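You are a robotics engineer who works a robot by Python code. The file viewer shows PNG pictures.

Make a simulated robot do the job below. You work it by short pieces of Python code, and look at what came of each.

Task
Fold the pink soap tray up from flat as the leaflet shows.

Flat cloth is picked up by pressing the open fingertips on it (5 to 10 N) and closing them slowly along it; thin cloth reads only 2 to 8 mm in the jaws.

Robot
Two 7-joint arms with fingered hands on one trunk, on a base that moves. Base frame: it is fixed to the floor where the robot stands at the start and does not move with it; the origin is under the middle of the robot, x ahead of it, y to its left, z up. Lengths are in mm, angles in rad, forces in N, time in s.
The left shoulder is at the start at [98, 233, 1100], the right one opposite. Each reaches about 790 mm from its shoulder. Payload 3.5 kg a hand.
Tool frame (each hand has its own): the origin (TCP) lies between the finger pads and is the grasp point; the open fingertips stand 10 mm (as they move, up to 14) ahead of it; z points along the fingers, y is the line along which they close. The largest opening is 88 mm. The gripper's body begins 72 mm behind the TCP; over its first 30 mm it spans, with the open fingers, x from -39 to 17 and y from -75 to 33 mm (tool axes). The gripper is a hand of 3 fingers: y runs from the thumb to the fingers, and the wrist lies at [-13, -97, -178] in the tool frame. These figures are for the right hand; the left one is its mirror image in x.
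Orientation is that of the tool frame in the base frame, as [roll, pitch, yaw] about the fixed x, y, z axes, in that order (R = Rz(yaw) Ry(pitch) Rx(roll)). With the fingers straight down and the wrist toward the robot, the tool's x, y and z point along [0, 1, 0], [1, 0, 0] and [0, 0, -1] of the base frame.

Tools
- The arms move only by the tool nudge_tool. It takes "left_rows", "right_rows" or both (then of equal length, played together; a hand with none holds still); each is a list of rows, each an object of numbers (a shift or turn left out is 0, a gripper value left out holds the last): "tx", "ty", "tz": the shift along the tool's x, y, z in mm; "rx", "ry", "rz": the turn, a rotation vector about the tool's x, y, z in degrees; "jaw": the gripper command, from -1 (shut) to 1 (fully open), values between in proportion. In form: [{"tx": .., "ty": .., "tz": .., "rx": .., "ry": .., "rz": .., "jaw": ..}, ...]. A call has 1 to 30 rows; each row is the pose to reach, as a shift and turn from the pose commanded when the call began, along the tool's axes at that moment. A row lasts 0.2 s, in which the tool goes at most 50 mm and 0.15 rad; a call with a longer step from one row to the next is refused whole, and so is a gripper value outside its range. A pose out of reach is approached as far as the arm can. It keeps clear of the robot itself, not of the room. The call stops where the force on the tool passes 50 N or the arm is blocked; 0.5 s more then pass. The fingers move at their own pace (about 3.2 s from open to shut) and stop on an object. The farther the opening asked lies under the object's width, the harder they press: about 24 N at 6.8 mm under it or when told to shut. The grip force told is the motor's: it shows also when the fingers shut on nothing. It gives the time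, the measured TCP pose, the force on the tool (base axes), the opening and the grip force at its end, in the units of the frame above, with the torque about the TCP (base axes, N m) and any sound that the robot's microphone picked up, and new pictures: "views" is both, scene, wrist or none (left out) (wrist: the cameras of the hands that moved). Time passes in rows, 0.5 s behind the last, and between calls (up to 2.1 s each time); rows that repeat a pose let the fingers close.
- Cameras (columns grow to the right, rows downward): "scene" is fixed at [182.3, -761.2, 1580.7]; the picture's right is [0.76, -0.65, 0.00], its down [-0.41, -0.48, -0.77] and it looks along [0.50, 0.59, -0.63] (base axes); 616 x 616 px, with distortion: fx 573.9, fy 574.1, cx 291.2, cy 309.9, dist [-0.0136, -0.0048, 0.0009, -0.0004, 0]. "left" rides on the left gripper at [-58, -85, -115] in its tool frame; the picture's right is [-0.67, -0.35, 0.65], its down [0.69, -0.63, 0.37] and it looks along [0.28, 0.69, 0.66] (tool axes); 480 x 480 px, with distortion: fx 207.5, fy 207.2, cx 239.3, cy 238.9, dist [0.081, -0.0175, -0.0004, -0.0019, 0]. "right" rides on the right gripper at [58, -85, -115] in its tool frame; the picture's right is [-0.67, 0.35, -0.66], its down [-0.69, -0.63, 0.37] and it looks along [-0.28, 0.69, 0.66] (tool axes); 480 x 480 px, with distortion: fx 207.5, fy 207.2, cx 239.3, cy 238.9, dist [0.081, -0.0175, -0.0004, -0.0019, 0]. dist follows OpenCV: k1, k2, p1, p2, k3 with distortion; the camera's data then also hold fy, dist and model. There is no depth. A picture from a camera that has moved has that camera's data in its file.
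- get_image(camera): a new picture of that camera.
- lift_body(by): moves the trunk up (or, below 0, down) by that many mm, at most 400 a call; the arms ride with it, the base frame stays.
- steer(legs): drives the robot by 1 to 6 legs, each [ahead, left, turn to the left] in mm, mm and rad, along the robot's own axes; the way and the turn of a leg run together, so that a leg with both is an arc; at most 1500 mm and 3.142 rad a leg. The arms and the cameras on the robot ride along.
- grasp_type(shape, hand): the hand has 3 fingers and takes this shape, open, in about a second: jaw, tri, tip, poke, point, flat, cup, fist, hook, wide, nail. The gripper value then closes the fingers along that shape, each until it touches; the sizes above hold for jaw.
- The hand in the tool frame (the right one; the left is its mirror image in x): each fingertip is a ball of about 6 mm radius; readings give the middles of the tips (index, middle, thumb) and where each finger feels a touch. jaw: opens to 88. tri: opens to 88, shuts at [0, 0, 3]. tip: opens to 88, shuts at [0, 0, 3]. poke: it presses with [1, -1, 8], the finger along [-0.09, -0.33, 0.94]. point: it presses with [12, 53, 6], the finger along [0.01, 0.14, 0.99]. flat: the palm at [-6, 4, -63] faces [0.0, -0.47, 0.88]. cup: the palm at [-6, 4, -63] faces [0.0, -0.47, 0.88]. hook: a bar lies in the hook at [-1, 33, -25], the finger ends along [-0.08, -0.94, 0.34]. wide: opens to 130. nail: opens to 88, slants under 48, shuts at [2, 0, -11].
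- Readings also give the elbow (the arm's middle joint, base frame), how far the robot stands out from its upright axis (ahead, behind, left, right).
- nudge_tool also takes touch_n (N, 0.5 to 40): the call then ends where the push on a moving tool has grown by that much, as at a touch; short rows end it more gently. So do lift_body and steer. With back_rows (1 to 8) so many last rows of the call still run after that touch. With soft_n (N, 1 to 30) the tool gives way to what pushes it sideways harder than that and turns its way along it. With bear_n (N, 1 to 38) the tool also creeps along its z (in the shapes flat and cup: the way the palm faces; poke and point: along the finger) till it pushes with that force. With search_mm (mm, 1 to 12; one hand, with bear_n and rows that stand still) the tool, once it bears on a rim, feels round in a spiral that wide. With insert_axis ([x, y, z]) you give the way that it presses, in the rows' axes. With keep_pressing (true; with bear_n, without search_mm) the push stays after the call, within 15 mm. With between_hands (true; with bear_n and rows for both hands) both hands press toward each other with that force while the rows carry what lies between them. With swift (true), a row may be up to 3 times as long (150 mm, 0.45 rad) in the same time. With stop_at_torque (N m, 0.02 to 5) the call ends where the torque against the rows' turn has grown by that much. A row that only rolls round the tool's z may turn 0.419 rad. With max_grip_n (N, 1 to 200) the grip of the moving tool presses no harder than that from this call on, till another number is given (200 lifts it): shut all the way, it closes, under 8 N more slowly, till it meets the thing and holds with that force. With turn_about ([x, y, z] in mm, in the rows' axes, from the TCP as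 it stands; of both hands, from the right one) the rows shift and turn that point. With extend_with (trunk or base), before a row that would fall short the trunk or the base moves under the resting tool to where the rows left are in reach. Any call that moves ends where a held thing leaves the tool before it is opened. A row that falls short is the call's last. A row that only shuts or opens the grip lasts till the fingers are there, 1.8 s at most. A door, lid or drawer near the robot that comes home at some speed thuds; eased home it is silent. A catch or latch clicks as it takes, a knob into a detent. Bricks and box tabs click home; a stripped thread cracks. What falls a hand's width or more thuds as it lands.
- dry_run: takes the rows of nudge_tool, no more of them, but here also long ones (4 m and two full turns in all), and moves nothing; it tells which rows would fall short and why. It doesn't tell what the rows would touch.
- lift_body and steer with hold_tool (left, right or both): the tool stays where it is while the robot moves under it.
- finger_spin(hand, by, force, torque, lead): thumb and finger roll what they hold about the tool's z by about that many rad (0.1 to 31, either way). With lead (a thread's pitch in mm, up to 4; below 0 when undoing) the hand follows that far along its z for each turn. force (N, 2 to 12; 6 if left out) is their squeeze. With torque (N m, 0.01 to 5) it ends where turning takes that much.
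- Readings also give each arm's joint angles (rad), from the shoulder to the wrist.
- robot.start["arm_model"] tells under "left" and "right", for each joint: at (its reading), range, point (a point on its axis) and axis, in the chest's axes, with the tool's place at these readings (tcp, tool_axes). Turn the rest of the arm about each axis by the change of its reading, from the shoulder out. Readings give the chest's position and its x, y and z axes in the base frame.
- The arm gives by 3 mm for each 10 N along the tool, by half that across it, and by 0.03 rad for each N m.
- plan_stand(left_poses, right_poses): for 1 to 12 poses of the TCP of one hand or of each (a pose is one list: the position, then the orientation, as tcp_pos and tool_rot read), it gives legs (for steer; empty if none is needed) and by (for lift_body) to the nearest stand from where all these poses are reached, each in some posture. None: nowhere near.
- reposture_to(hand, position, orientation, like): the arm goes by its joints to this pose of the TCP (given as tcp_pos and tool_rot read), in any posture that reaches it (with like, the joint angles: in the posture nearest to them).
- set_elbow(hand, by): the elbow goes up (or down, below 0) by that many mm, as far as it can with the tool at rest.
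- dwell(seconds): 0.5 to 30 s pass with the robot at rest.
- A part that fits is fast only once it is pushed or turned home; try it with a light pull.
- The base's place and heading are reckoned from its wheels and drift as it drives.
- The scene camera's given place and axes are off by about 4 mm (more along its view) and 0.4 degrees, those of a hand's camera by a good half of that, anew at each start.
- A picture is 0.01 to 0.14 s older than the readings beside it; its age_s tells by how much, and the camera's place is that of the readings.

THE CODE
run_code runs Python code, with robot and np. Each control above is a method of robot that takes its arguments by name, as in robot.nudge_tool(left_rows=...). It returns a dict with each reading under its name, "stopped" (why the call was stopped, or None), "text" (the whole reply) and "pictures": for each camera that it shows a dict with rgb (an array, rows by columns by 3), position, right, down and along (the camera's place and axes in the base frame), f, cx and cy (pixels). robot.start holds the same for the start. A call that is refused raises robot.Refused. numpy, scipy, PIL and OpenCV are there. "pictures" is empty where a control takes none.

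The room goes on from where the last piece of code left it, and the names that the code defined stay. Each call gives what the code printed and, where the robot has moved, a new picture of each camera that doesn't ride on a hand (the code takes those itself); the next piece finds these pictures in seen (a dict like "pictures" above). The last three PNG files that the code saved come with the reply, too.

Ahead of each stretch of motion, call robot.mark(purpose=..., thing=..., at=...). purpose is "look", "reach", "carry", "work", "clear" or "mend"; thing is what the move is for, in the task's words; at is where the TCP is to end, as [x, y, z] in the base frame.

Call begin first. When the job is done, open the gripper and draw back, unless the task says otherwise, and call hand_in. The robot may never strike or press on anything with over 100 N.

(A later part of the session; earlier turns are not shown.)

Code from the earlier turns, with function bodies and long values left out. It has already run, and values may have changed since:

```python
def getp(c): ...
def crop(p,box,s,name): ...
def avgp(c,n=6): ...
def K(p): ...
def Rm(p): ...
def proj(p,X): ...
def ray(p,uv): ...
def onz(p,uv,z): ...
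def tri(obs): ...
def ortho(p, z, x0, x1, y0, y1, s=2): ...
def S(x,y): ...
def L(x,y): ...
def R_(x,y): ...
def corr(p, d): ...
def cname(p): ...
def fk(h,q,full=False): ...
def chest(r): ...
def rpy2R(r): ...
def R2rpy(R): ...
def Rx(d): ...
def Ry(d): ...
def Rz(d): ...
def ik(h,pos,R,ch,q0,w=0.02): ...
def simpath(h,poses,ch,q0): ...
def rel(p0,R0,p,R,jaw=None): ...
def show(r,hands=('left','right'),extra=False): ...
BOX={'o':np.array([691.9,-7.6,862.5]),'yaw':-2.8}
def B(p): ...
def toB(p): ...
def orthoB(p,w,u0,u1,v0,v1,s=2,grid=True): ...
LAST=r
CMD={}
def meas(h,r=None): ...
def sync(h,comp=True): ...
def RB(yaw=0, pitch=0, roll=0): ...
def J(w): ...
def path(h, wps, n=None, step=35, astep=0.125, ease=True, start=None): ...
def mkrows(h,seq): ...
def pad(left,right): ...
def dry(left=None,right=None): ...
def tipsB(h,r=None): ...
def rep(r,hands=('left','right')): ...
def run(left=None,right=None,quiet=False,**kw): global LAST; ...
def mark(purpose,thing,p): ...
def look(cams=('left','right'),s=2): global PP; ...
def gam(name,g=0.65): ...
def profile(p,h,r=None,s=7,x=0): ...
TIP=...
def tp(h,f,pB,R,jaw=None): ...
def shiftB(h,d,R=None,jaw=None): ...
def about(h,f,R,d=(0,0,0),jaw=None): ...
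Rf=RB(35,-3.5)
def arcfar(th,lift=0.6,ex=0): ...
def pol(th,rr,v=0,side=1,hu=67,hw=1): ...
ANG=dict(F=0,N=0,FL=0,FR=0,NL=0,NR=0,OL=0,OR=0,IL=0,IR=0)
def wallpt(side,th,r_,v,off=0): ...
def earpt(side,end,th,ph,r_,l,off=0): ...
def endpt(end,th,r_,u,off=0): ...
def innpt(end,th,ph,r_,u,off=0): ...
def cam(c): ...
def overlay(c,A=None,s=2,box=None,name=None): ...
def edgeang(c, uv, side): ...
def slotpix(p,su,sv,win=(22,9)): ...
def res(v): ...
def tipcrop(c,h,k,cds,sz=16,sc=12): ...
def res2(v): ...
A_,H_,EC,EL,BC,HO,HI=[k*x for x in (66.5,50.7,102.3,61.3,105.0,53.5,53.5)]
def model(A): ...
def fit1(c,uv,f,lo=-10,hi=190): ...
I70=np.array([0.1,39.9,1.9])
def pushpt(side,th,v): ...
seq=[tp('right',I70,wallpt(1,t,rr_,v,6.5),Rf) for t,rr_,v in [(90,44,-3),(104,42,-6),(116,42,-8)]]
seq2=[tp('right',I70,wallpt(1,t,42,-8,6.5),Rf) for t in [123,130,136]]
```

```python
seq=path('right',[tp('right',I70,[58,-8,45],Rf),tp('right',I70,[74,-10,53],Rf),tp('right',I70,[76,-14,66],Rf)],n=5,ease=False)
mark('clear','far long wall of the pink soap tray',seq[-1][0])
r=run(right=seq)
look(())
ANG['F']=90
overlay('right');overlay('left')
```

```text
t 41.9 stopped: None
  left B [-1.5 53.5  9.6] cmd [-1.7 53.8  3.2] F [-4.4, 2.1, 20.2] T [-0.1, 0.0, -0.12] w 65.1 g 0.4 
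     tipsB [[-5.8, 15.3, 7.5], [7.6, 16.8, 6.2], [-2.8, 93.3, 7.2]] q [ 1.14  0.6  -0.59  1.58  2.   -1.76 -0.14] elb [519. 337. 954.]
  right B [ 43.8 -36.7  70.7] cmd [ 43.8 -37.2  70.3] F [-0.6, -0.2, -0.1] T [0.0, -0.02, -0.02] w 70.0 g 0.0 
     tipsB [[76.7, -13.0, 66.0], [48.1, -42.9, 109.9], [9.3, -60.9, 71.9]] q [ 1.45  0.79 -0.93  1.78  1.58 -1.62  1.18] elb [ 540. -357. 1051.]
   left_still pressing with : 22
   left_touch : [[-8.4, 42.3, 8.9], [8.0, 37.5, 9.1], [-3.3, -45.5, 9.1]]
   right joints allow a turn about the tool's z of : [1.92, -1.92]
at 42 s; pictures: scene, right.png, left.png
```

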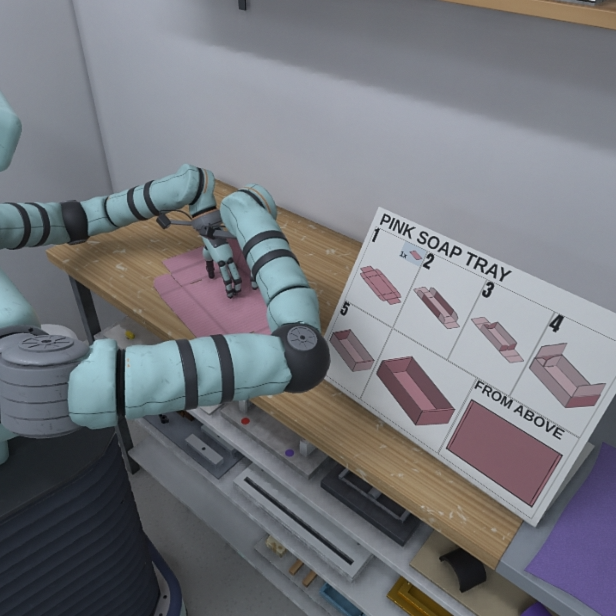

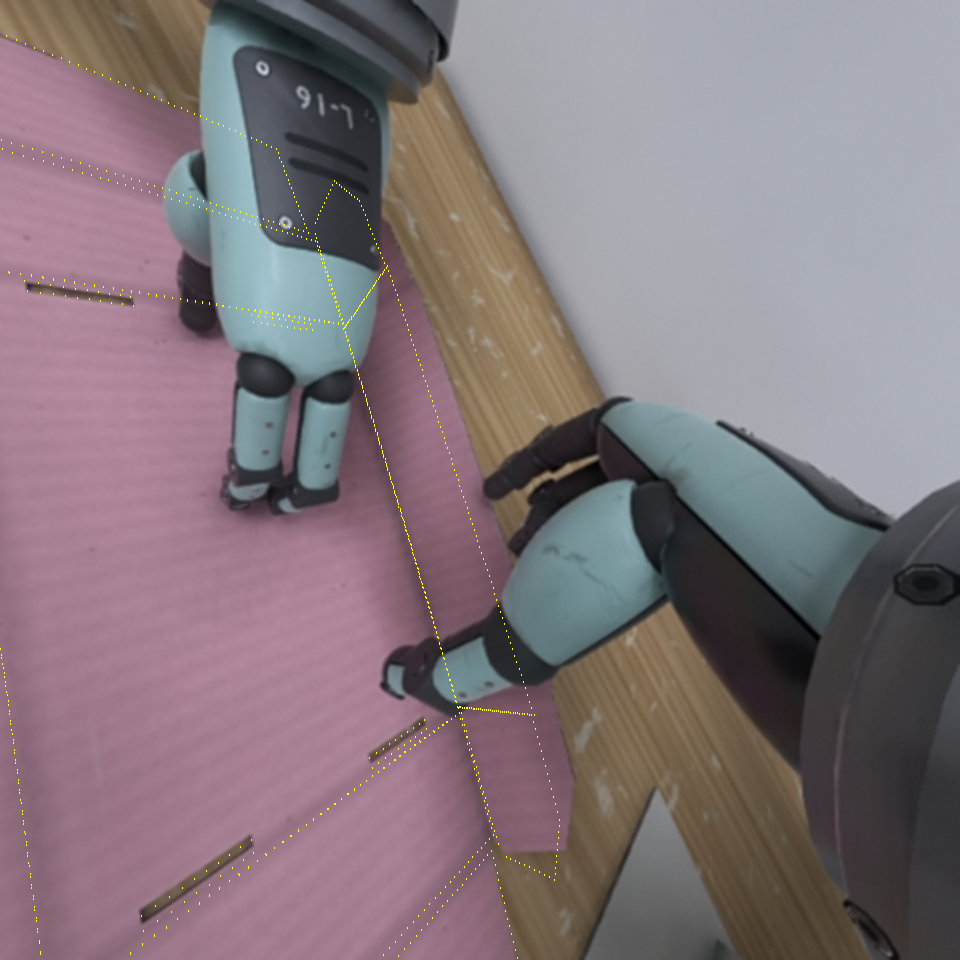

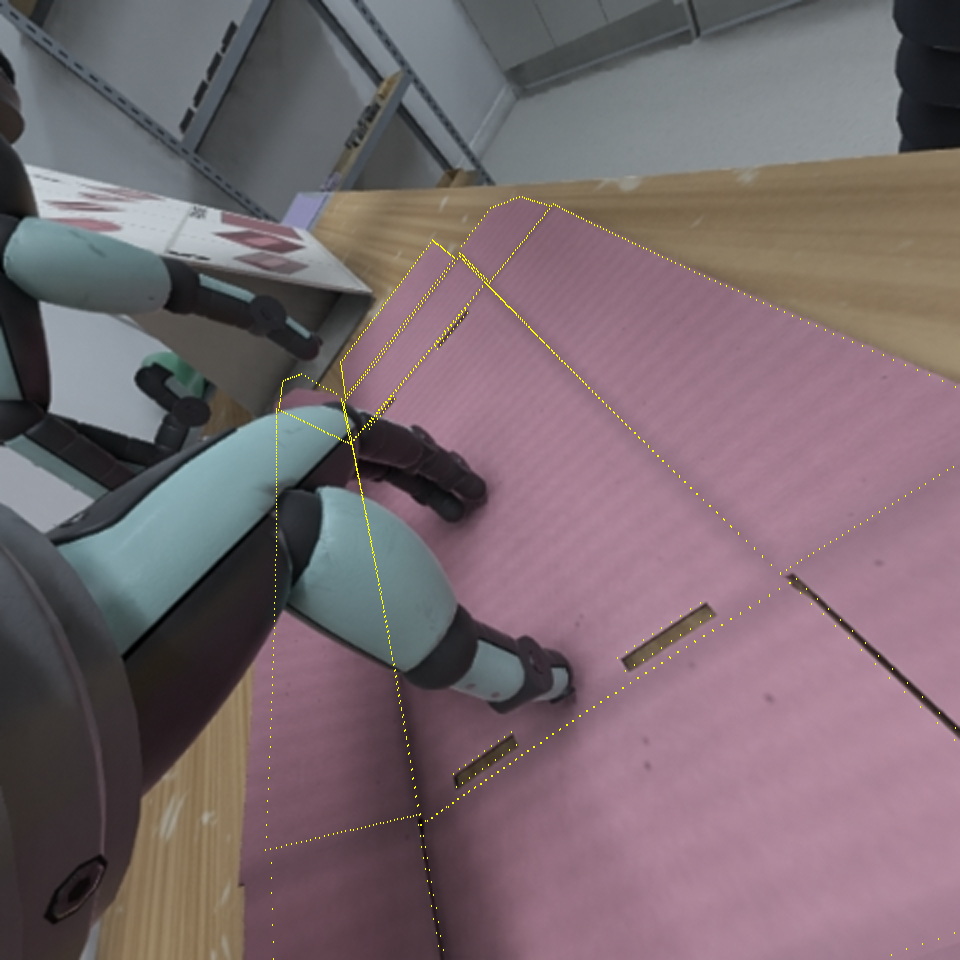

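```python
print(fit1('left',(239,885),lambda t:wallpt(1,t,H_,EC)),fit1('right',(566,849),lambda t:earpt(1,-1,t,0,33.5,EL)))
```

```text
(np.float64(61.5), np.float64(0.1)) (np.float64(64.5), np.float64(1.5))
at 42 s; pictures: none, as the robot has not moved
```

```python
ANG['F']=62
Rn=RB(35,5.5,0)
for rl in (-2,2): print(rl,(RB(35,5.5,rl)@np.array([-3,0,0])).round(2))
Rn=RB(35,5.5,2)
wps=[(B([-55,-38,45]),RB(35,2),J(40)),tp('right','t',[-126,-8,26],Rn,J(40)),tp('right','t',[-129,-3,13],Rn,J(40))]
seq=path('right',wps,step=28); d=dry(right=seq); print(len(seq),d)
if 'every row' in d:
    mark('reach','near long wall of the pink soap tray',tp('right','t',[-129,-3,7],Rn)[0])
    r=run(right=seq,quiet=True)
    r=run(right=path('right',[tp('right','t',[-129,-3,4],Rn)],n=6,ease=False),touch_n=1.8)
    print(LAST['right_fingertips'],LAST['right_tool_rot'])
    look(()); overlay('right');overlay('left')
```

```text
-2 [ 1.49 -2.6   0.1 ]
2 [ 1.51 -2.59 -0.1 ]
9 every row is in reach
t 46.1 stopped: stopped in row 6 (right hand): the force on the tool changed by as much as was asked; the commanded pose now lies on the row's line, as far along as the tool got
  left B [-1.9 53.6  9.6] cmd [-1.7 53.8  3.2] F [-2.9, 0.0, 23.2] T [-0.13, 0.0, -0.08] w 65.1 g 0.4 
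     tipsB [[-6.2, 15.4, 7.5], [7.7, 15.3, 7.0], [-1.8, 93.9, 7.6]] q [ 1.14  0.6  -0.59  1.58  2.   -1.75 -0.14] elb [519. 337. 954.]
  right B [-107.    11.8   -3.1] cmd [-107.    11.8   -3.1] F [-1.0, 0.2, -0.1] T [-0.03, 0.01, -0.01] w 40.3 g 0.0 
     tipsB [[-86.9, 26.0, 9.9], [-106.8, 1.0, 35.3], [-129.8, -4.4, 7.2]] q [ 1.26  0.68 -1.13  2.29  1.13 -1.79  1.79] elb [ 531. -342.  981.]
   left_still pressing with : 22
   left_touch : [[-8.0, 41.9, 8.7], [7.8, 37.2, 9.7], [-1.6, -45.0, 8.9]]
   right joints allow a turn about the tool's z of : [0.698, -5.411]
   stopped in row 6 (right hand) : the force on the tool changed by as much as was asked; the commanded pose now lies on the row's line, as far along as the tool got
[[0.4, 25.7, -10.7], [-7.5, -2.6, -39.1], [0.5, -26.9, -12.7]] [3.052, -0.037, 2.103]
at 46 s; pictures: scene, right.png, left.png
```

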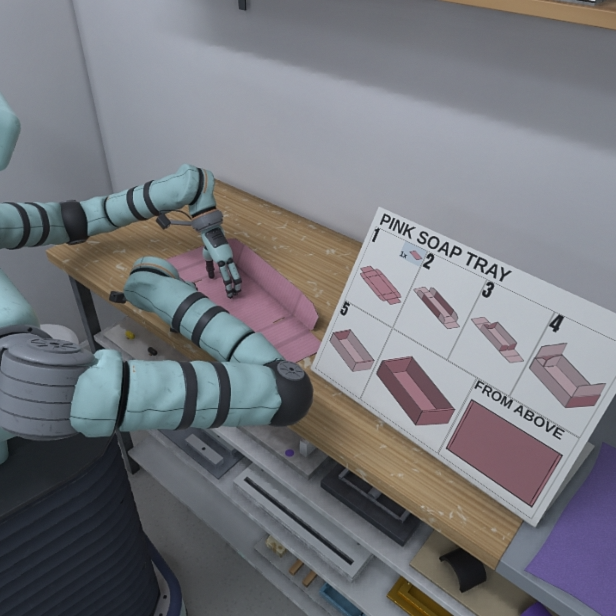

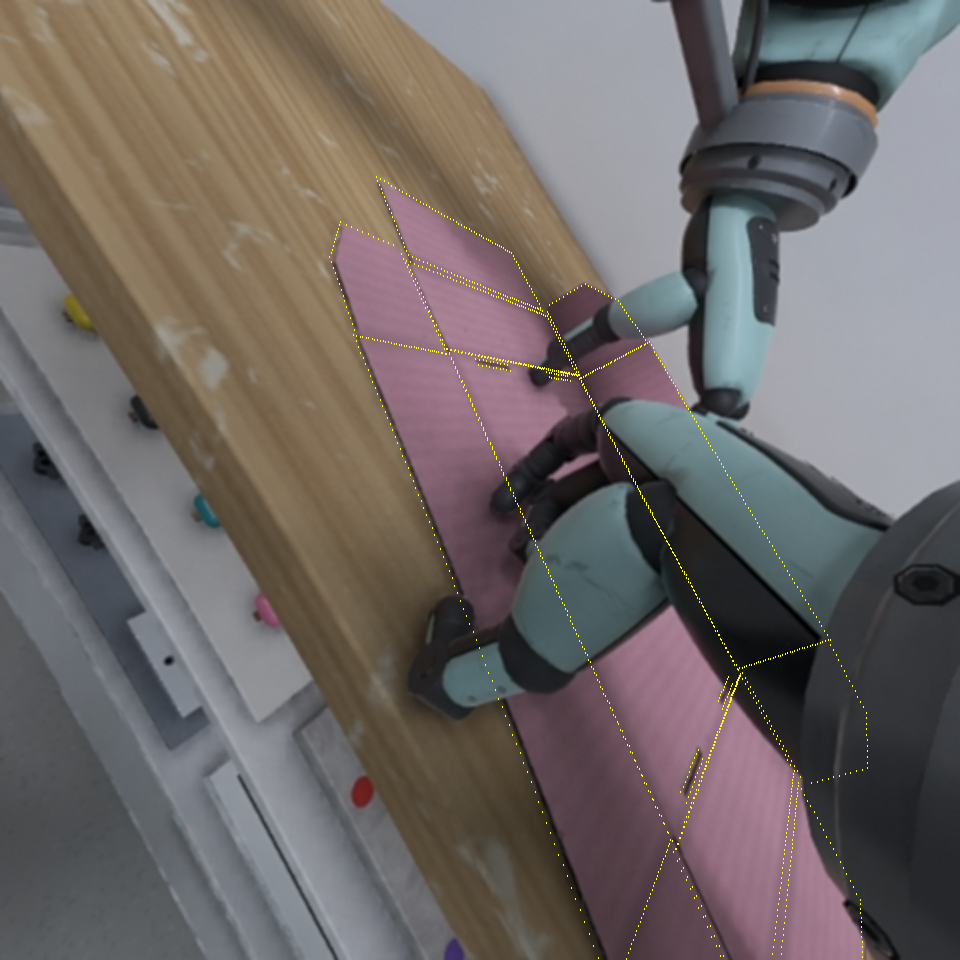

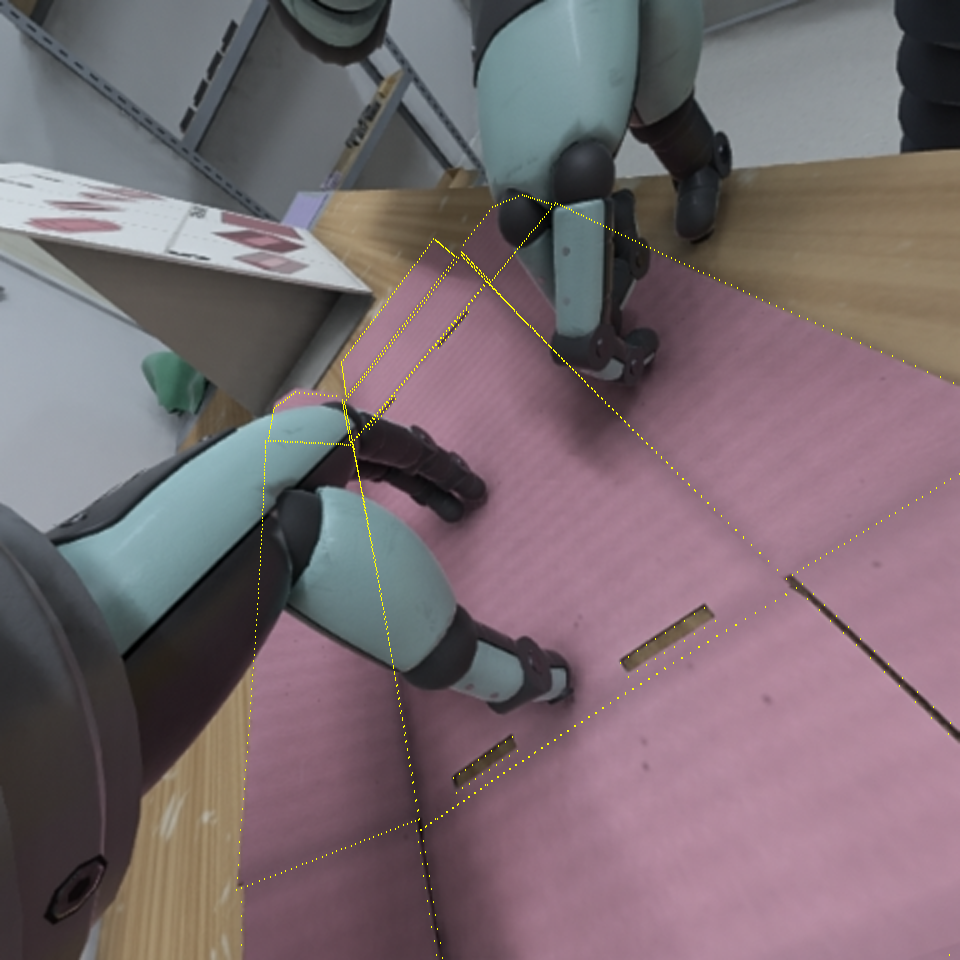

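```python
TIP['right']['t']=np.array([0.5,-26.7,-12.3])
Rn=RB(35,6.8,2)
w=about('right','t',Rn,[10.3,0,-0.6])
mark('work','near long wall of the pink soap tray',w[0])
r=run(right=[about('right','t',RB(35,5.5+1.3*s_,2),[10.3*s_,0,-0.6]) for s_ in (.25,.5,.75,1)])
print(LAST['right_fingertips'],LAST['right_tool_rot'])
look(()); overlay('left',s=8,box=(290,70,400,200))
```

```text
t 47.3 stopped: None
  left B [-2.3 54.2 10.3] cmd [-1.7 53.8  3.2] F [-1.8, 0.4, 22.6] T [-0.16, -0.01, -0.1] w 65.1 g 0.4 
     tipsB [[-6.5, 16.0, 8.2], [7.0, 17.1, 7.7], [-2.2, 94.5, 8.3]] q [ 1.14  0.6  -0.59  1.57  2.   -1.75 -0.14] elb [518. 334. 954.]
  right B [-99.8  12.3  -3.2] cmd [-96.6  11.9  -3.1] F [-5.1, -1.3, 3.0] T [-0.07, 0.07, -0.03] w 40.6 g 0.0 
     tipsB [[-79.9, 26.4, 10.3], [-100.3, 1.0, 35.1], [-124.7, -3.3, 5.7]] q [ 1.25  0.69 -1.12  2.28  1.1  -1.75  1.75] elb [ 529. -345.  978.]
   left_still pressing with : 22
   left_touch : [[-7.9, 41.7, 9.0], [8.2, 38.1, 8.8], [-2.4, -44.7, 8.8]]
   right_touch : [None, None, [-1.6, -24.9, -5.9]]
   right joints allow a turn about the tool's z of : [0.698, -5.411]
[[0.4, 25.7, -10.7], [-7.5, -2.6, -39.1], [2.1, -28.2, -12.1]] [3.029, -0.036, 2.104]
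at 47 s; pictures: scene, left.png
```

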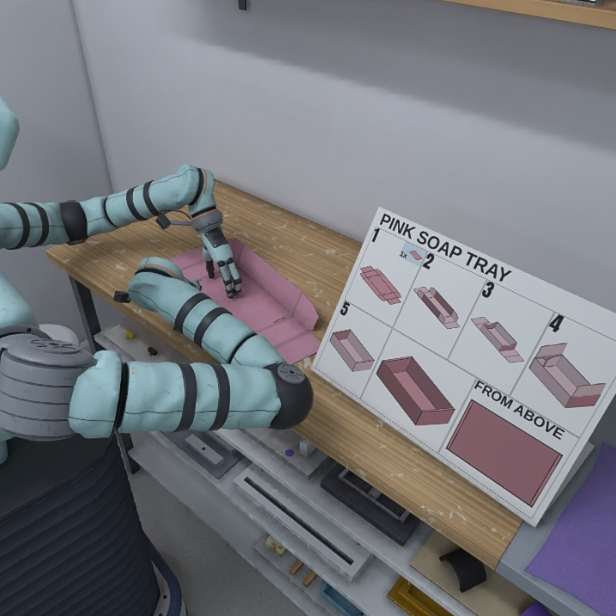

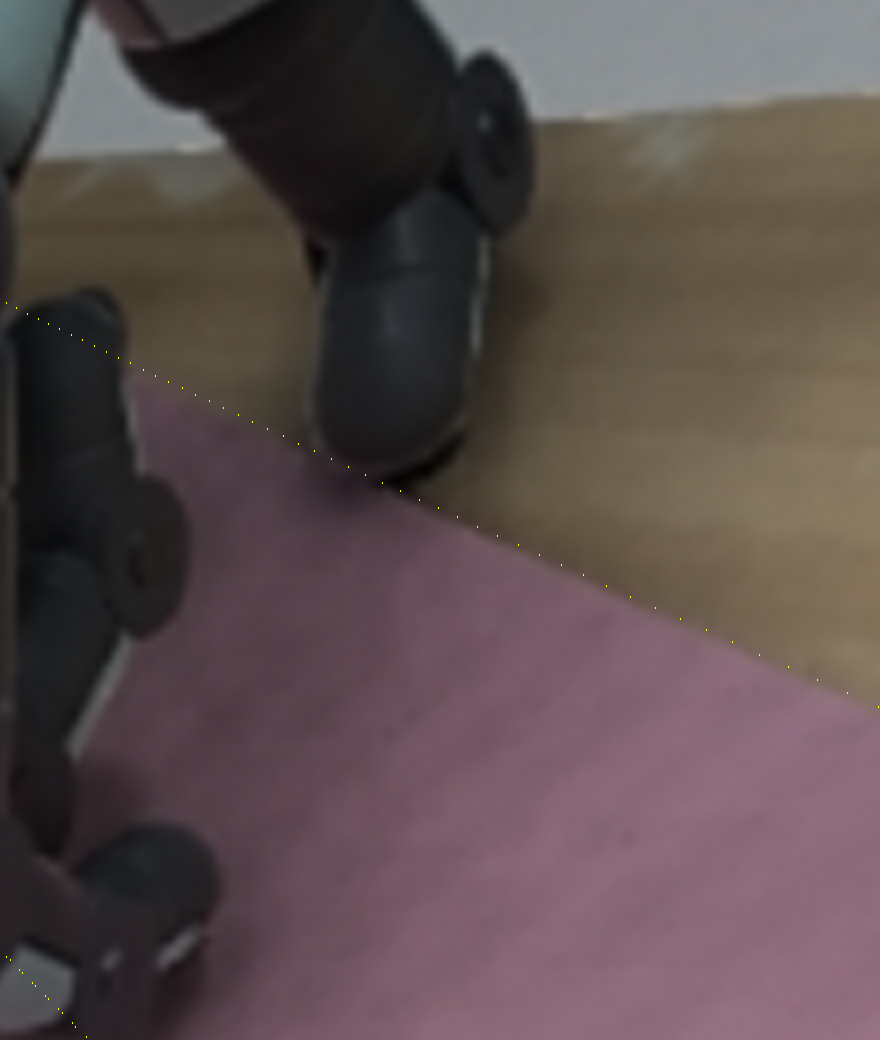

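```python
ct=TIP['right']['t']+np.array([-3.2,3.0,6.6])
c0=toB(CMD['right'][0]+CMD['right'][1]@ct); r0=-c0[0]-A_-1.0; print(c0,r0)
seq=[tp('right',ct,pol(t,r0,c0[1],-1,A_,0.8),Rn) for t in [-0.5,1,4,9,16,25,35,45,55]]
mark('work','near long wall of the pink soap tray',seq[-1][0])
r=run(right=seq)
print(LAST['right_fingertips'],LAST['right_tool_rot'])
ANG['N']=53
look(()); overlay('right');overlay('left')
```

```text
[-114.71561036   -4.35803741   -0.31105825] 46.29947342466433
t 49.5 stopped: None
  left B [-0.1 54.9 11.5] cmd [-1.7 53.8  3.2] F [-0.7, 1.0, 23.4] T [-0.07, 0.0, -0.04] w 65.1 g 0.6 
     tipsB [[-4.4, 16.7, 9.4], [9.8, 17.9, 8.5], [-1.5, 94.9, 9.1]] q [ 1.14  0.6  -0.59  1.58  2.   -1.75 -0.14] elb [518. 334. 954.]
  right B [-75.2  12.8  36.5] cmd [-75.8  11.9  36. ] F [0.3, -0.5, -0.9] T [0.0, 0.01, 0.02] w 39.8 g 0.1 
     tipsB [[-55.4, 26.9, 50.1], [-75.8, 1.5, 74.8], [-96.8, -2.6, 45.3]] q [ 1.33  0.72 -1.04  2.24  1.23 -1.74  1.7 ] elb [ 538. -346. 1008.]
   left_still pressing with : 22
   left_touch : [[-7.5, 41.6, 8.7], [8.9, 38.3, 9.6], [-2.2, -45.7, 8.3]]
   right joints allow a turn about the tool's z of : [0.698, -2.793]
[[0.4, 25.7, -10.7], [-7.5, -2.6, -39.1], [0.4, -25.3, -11.8]] [3.027, -0.036, 2.104]
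at 50 s; pictures: scene, right.png, left.png
```

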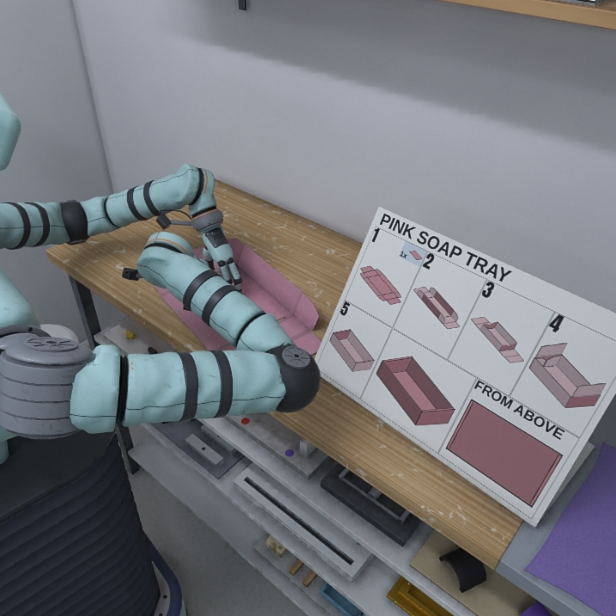

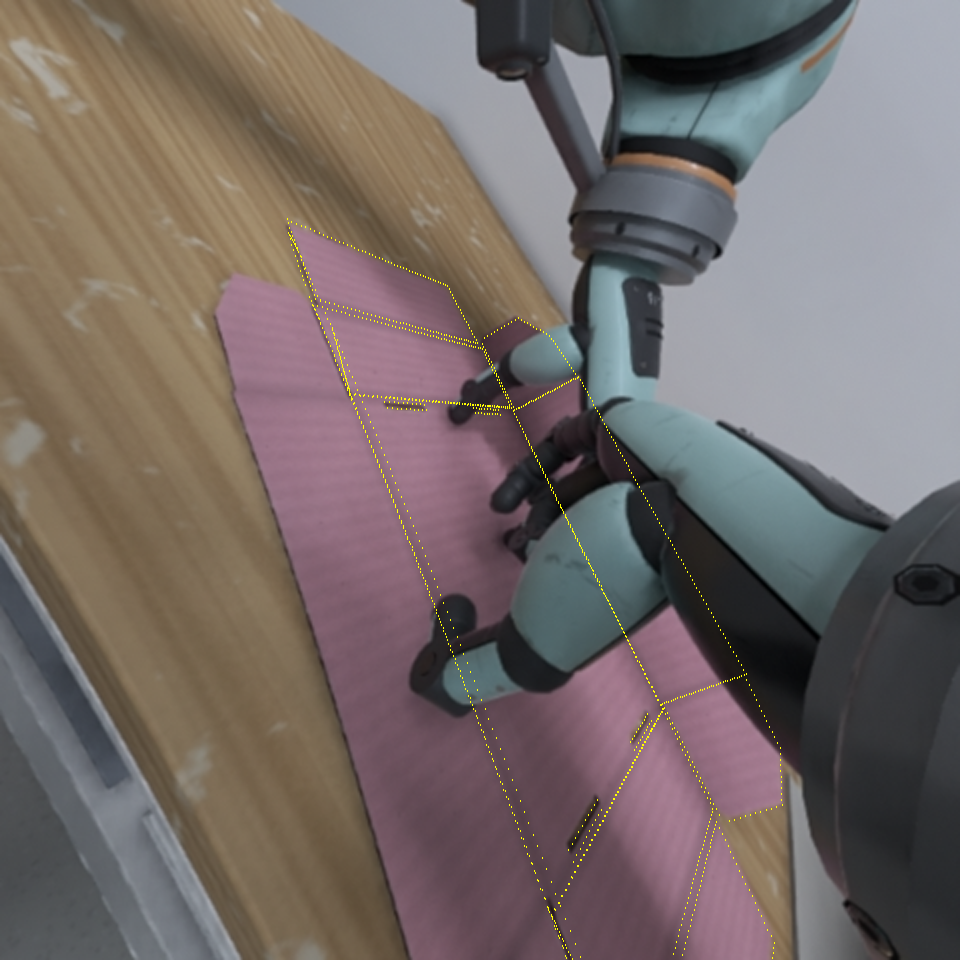

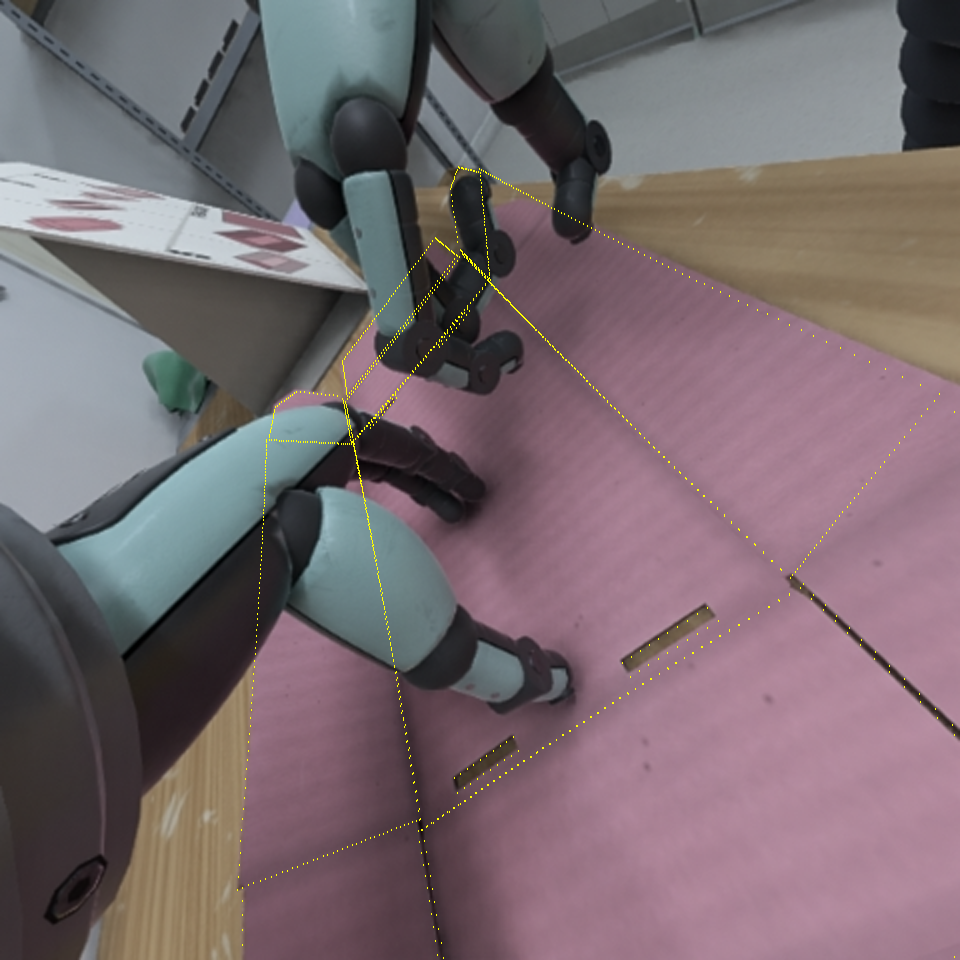

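```python
print(fit1('right',(233,397),lambda t:wallpt(-1,t,H_,EC)),fit1('right',(232,274),lambda t:earpt(-1,1,t,0,33.5,EL)))
ANG['N']=0
Rn=RB(35,10,0)
wps=[tp('right','t',[-120,20,28],Rn),tp('right','t',[-127,30,12],Rn)]
seq=path('right',wps,step=25); d=dry(right=seq); print(len(seq),d)
if 'every row' in d:
    mark('mend','near long wall of the pink soap tray',tp('right','t',[-123,30,7],Rn)[0])
    r=run(right=seq,quiet=True)
    r=run(right=path('right',[tp('right','t',[-127,30,3.5],Rn)],n=6,ease=False),touch_n=1.8)
    print(LAST['right_fingertips'],LAST['right_tool_rot'])
    du=-123.5-tipsB('right')[2,0]+8
    r=run(right=[about('right','t',Rn,[du*s_,0,-0.3]) for s_ in (.2,.4,.6,.8,1)])
    print(du,LAST['right_fingertips'],LAST['right_tool_rot'])
    look(()); overlay('left',s=8,box=(320,70,430,200)); gam('left.png')
    overlay('right',s=8,box=(180,270,280,380)); gam('right.png')
```

```text
(np.float64(-3.0), np.float64(3.3)) (np.float64(-3.0), np.float64(0.6))
4 every row is in reach
t 52.4 stopped: stopped in row 6 (right hand): the force on the tool changed by as much as was asked; the commanded pose now lies on the row's line, as far along as the tool got
  left B [-0.2 54.9 11.5] cmd [-1.7 53.8  3.2] F [-1.4, 1.0, 22.6] T [-0.14, 0.0, -0.03] w 65.1 g 0.4 
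     tipsB [[-4.5, 16.8, 9.4], [9.7, 17.9, 8.5], [-1.6, 95.0, 9.1]] q [ 1.14  0.6  -0.59  1.57  1.99 -1.75 -0.14] elb [518. 334. 954.]
  right B [-104.3   46.8   -0.2] cmd [-104.3   46.8   -0.2] F [0.5, 0.5, 0.3] T [0.02, 0.04, -0.01] w 41.1 g 0.1 
     tipsB [[-85.3, 60.8, 14.6], [-107.4, 35.5, 37.9], [-128.1, 31.0, 6.8]] q [ 1.29  0.56 -1.18  2.23  1.03 -1.84  1.84] elb [ 537. -305.  975.]
   left_still pressing with : 22
   left_touch : [[-7.3, 41.7, 8.3], [8.1, 37.7, 8.9], [-3.1, -45.1, 8.9]]
   right joints allow a turn about the tool's z of : [0.524, -2.793]
   stopped in row 6 (right hand) : the force on the tool changed by as much as was asked; the commanded pose now lies on the row's line, as far along as the tool got
[[0.4, 25.7, -10.7], [-7.5, -2.6, -39.1], [0.9, -27.0, -11.7]] [2.974, 0.0, 2.101]
t 53.8 stopped: None
  left B [-0.6 54.9 11.5] cmd [-1.7 53.8  3.2] F [1.0, 0.3, 21.4] T [-0.16, 0.02, -0.04] w 65.1 g 0.1 
     tipsB [[-4.8, 16.7, 9.4], [9.4, 17.9, 8.5], [-0.6, 94.6, 9.2]] q [ 1.14  0.6  -0.59  1.57  1.99 -1.75 -0.14] elb [518. 334. 954.]
  right B [-94.1  44.5   0.4] cmd [-91.7  46.8  -0.5] F [-10.5, -1.4, 3.9] T [-0.05, 0.1, -0.1] w 41.1 g 0.1 
     tipsB [[-75.0, 58.5, 15.2], [-97.0, 33.1, 38.5], [-120.8, 30.7, 6.3]] q [ 1.29  0.57 -1.16  2.2   1.03 -1.8   1.8 ] elb [ 536. -310.  977.]
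   left_still pressing with : 22
   left_touch : [[-8.2, 42.1, 8.4], [7.0, 38.2, 9.2], [-2.2, -44.8, 9.2]]
   right_touch : [None, None, [1.2, -26.2, -4.0]]
   right joints allow a turn about the tool's z of : [0.698, -2.793]
12.612770857904792 [[0.4, 25.7, -10.7], [-7.5, -2.6, -39.1], [4.2, -28.4, -10.7]] [2.977, -0.003, 2.099]
at 54 s; pictures: scene, left.png, right.png
```

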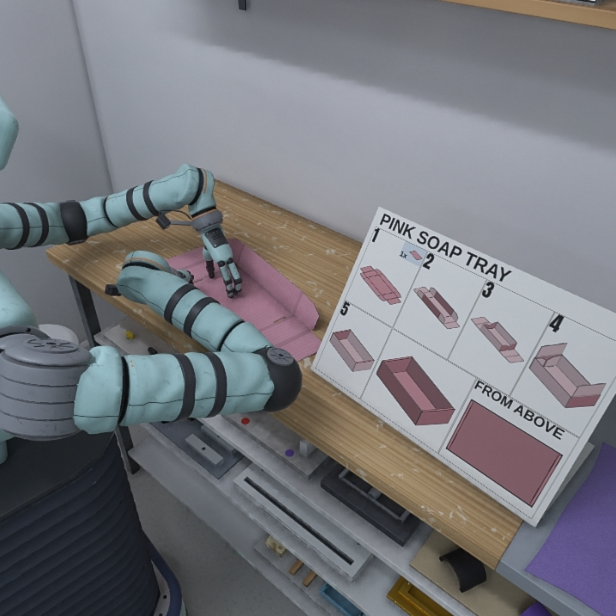

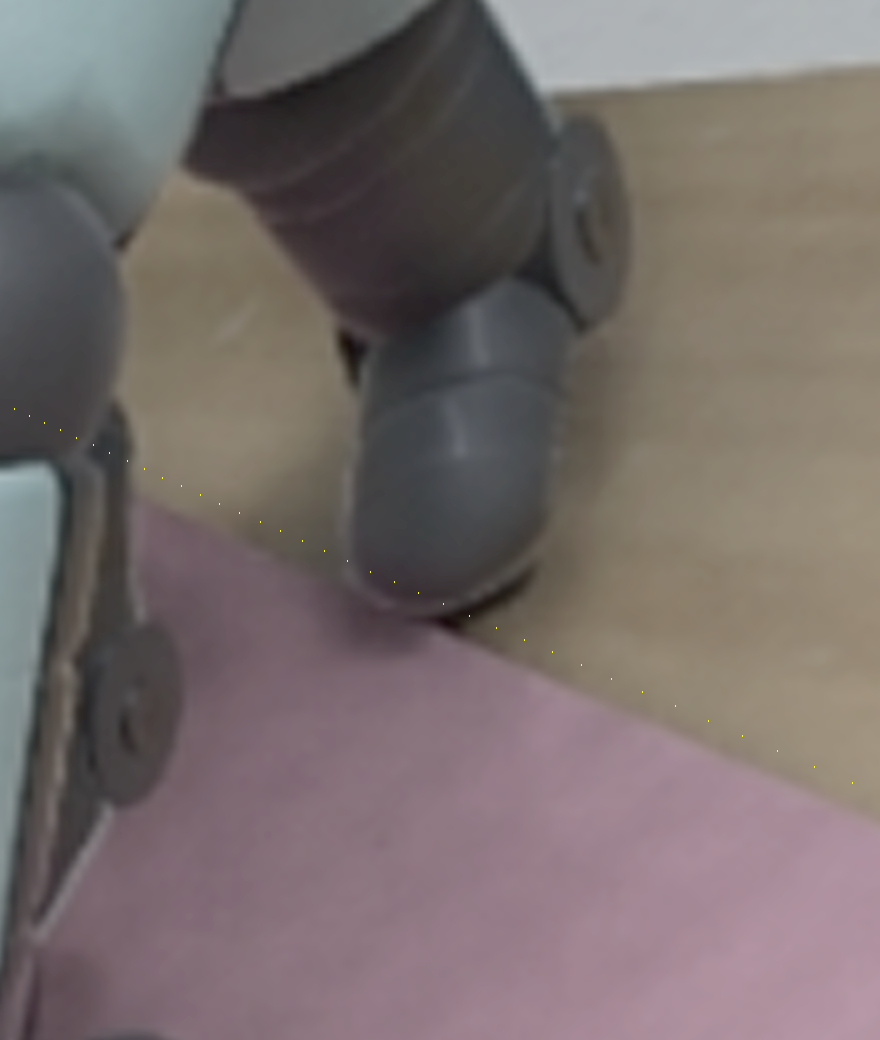

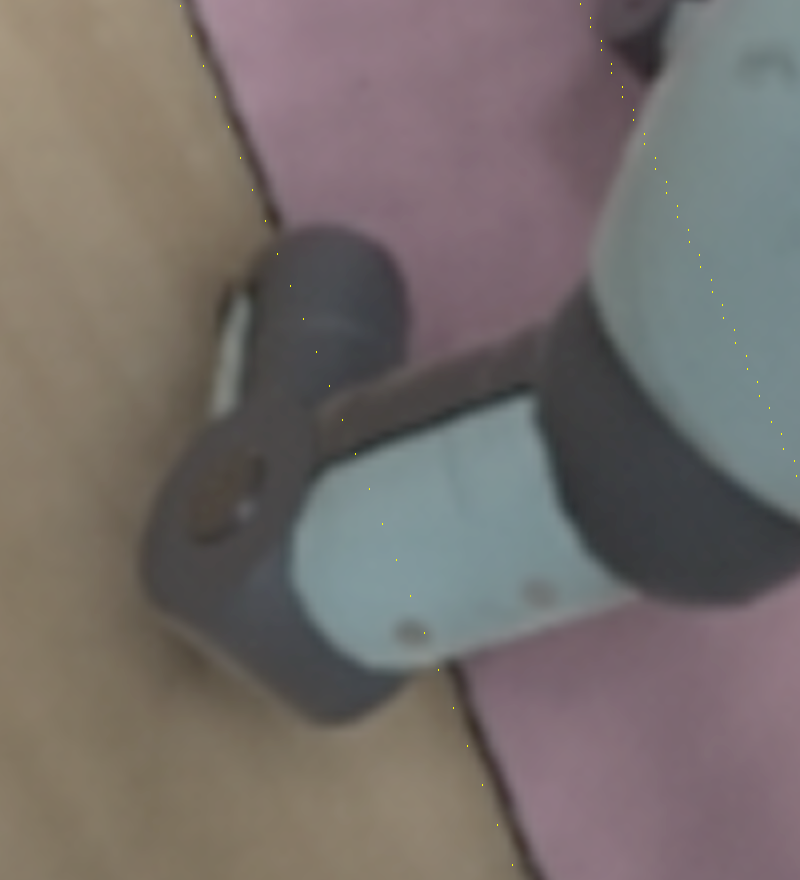

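```python
BOX['o']=B([1.3,0,0])
c0=toB(CMD['right'][0]+CMD['right'][1]@ct); r0=-c0[0]-A_-0.5; print(c0,r0)
Rn=CMD['right'][1]
seq=[tp('right',ct,pol(t,r0,c0[1],-1,A_,0.8),Rn) for t in [0,3,8,15,24,34,44]]
mark('work','near long wall of the pink soap tray',seq[-1][0])
r=run(right=seq)
print(LAST['right_fingertips'],LAST['right_tool_rot'])
ANG['N']=40
look(()); overlay('right');overlay('left')
```

```text
[-111.37690083   30.68105245    0.99794238] 43.46076390248021
t 55.7 stopped: None
  left B [-0.3 55.1 10.6] cmd [-3.  53.8  3.2] F [7.3, 0.5, 20.3] T [-0.26, -0.08, 0.08] w 65.9 g 0.3 
     tipsB [[-2.7, 15.9, 7.9], [11.8, 18.2, 9.3], [2.2, 96.9, 8.3]] q [ 1.14  0.59 -0.59  1.57  1.98 -1.75 -0.14] elb [518. 334. 954.]
  right B [-82.8  47.   31.7] cmd [-80.3  46.8  29.5] F [-13.8, -2.3, 7.2] T [-0.12, 0.06, -0.12] w 41.2 g 0.0 
     tipsB [[-63.9, 60.8, 46.7], [-86.1, 35.5, 69.8], [-105.4, 32.2, 39.8]] q [ 1.35  0.59 -1.1   2.19  1.13 -1.82  1.78] elb [ 546. -308.  998.]
   left_still pressing with : 22
   left_touch : [[-7.5, 42.4, 8.9], [6.2, 37.9, 9.7], [1.2, -45.5, 8.1]]
   right_touch : [None, None, [-2.8, -19.6, -6.1]]
   right joints allow a turn about the tool's z of : [0.698, -2.793]
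[[0.4, 25.7, -10.7], [-7.5, -2.6, -39.1], [1.0, -25.1, -12.6]] [2.969, 0.0, 2.098]
at 56 s; pictures: scene, right.png, left.png
```

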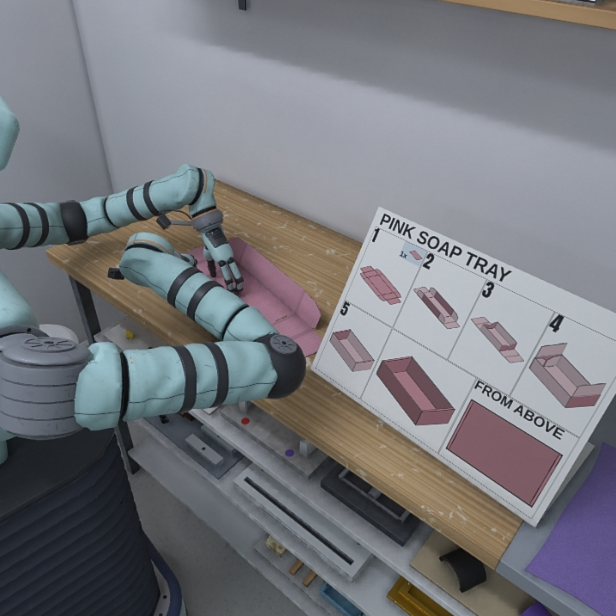

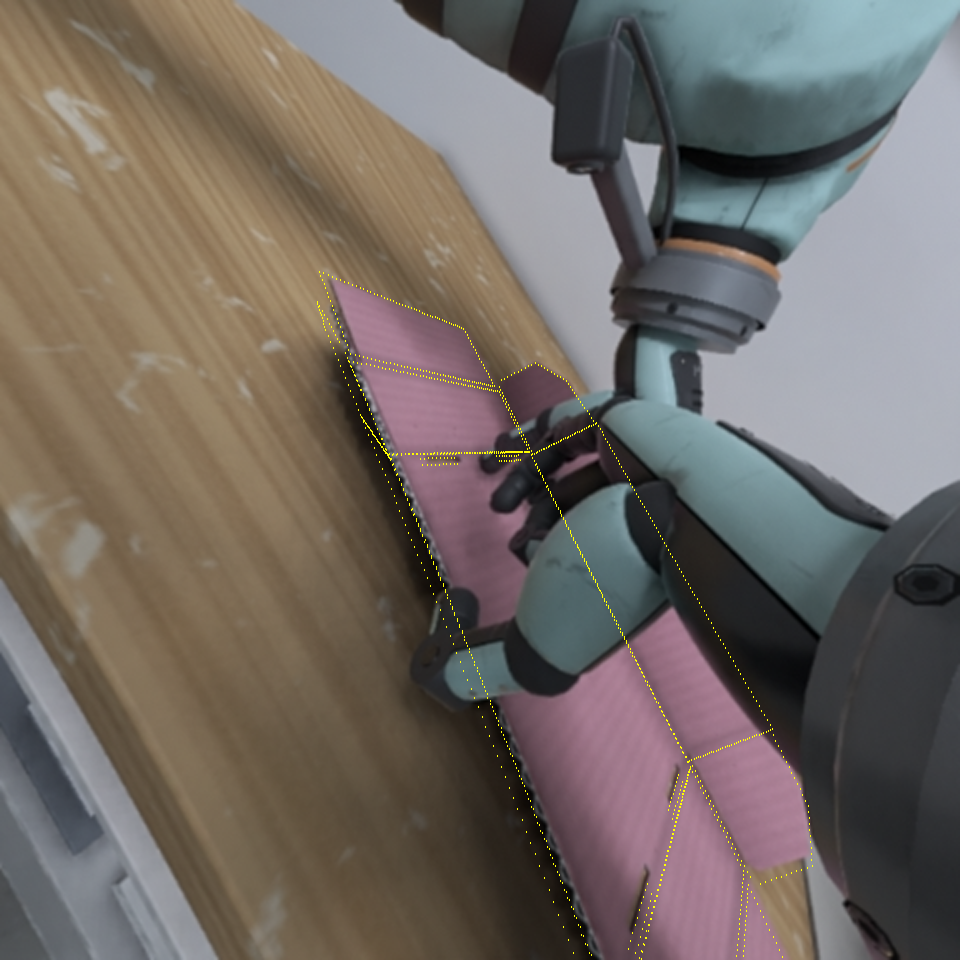

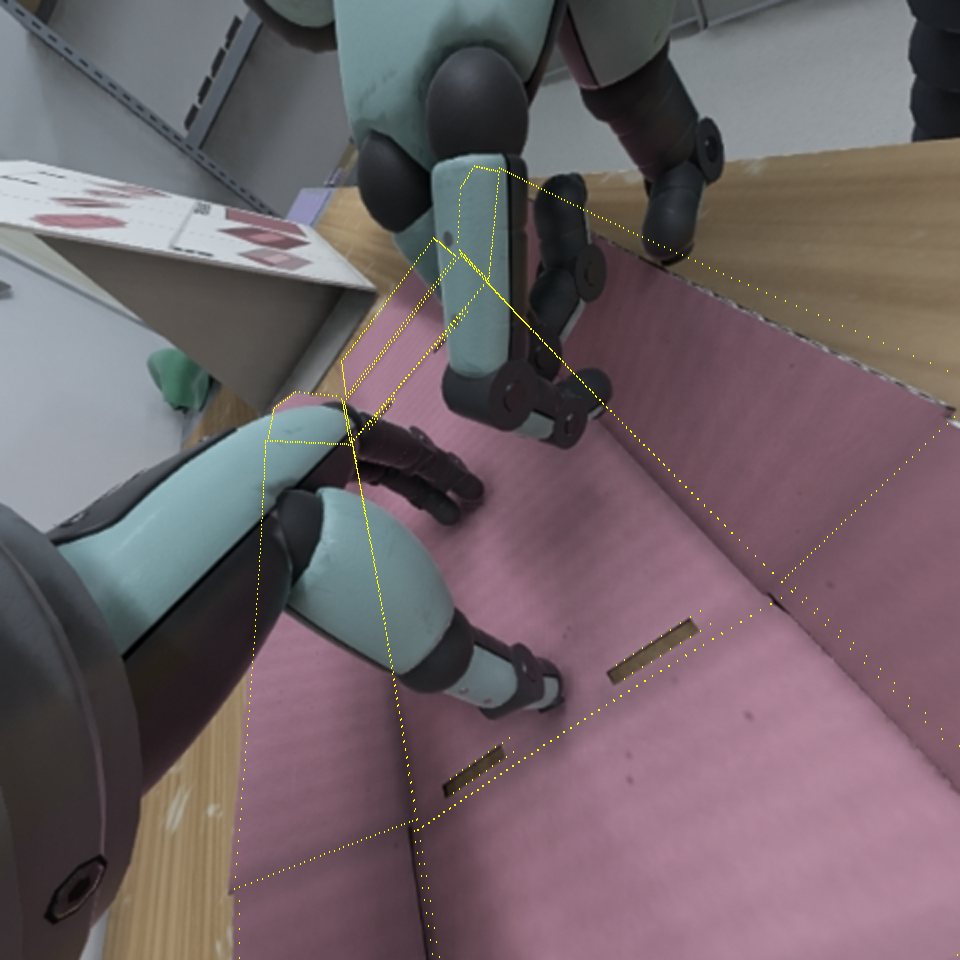

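```python
seq=[tp('right',ct,pol(t,rr_,c0[1],-1,A_,0.8),Rn) for t,rr_ in [(52,r0+1),(60,r0+2),(63,52),(58,60)]]
Rn2=RB(15,10)
seq+=path('right',[tp('right','t',[-118,0,48],RB(27,10)),tp('right','t',[-128,-35,30],Rn2)],start=seq[-1][:2],n=5,ease=False)
mark('work','near long wall of the pink soap tray',seq[-1][0])
r=run(right=seq)
BOX['o']=B([2.3,0,0])
ANG['N']=30
look(()); overlay('right');overlay('left')
```

```text
t 57.9 stopped: None
  left B [ 0.1 55.1 10.6] cmd [-3.  53.8  3.2] F [5.0, -0.1, 23.0] T [-0.13, -0.09, 0.02] w 65.6 g 0.6 
     tipsB [[-3.1, 15.7, 7.4], [12.2, 17.8, 9.3], [0.8, 96.3, 7.4]] q [ 1.14  0.6  -0.59  1.58  1.99 -1.75 -0.14] elb [520. 338. 952.]
  right B [-99.8 -30.1  22.1] cmd [-100.4  -28.1   22.5] F [0.3, -0.5, -1.2] T [0.01, -0.01, -0.02] w 40.1 g 0.0 
     tipsB [[-77.3, -23.6, 37.2], [-107.0, -39.9, 60.1], [-126.7, -38.3, 30.0]] q [ 1.34  0.69 -1.18  2.4   1.31 -2.28  2.4 ] elb [ 537. -337. 1000.]
   left_still pressing with : 22
   left_touch : [[-8.1, 42.4, 8.7], [7.5, 38.3, 9.3], [1.1, -45.8, 7.8]]
   right joints allow a turn about the tool's z of : [0.175, -5.76]
at 58 s; pictures: scene, right.png, left.png
```

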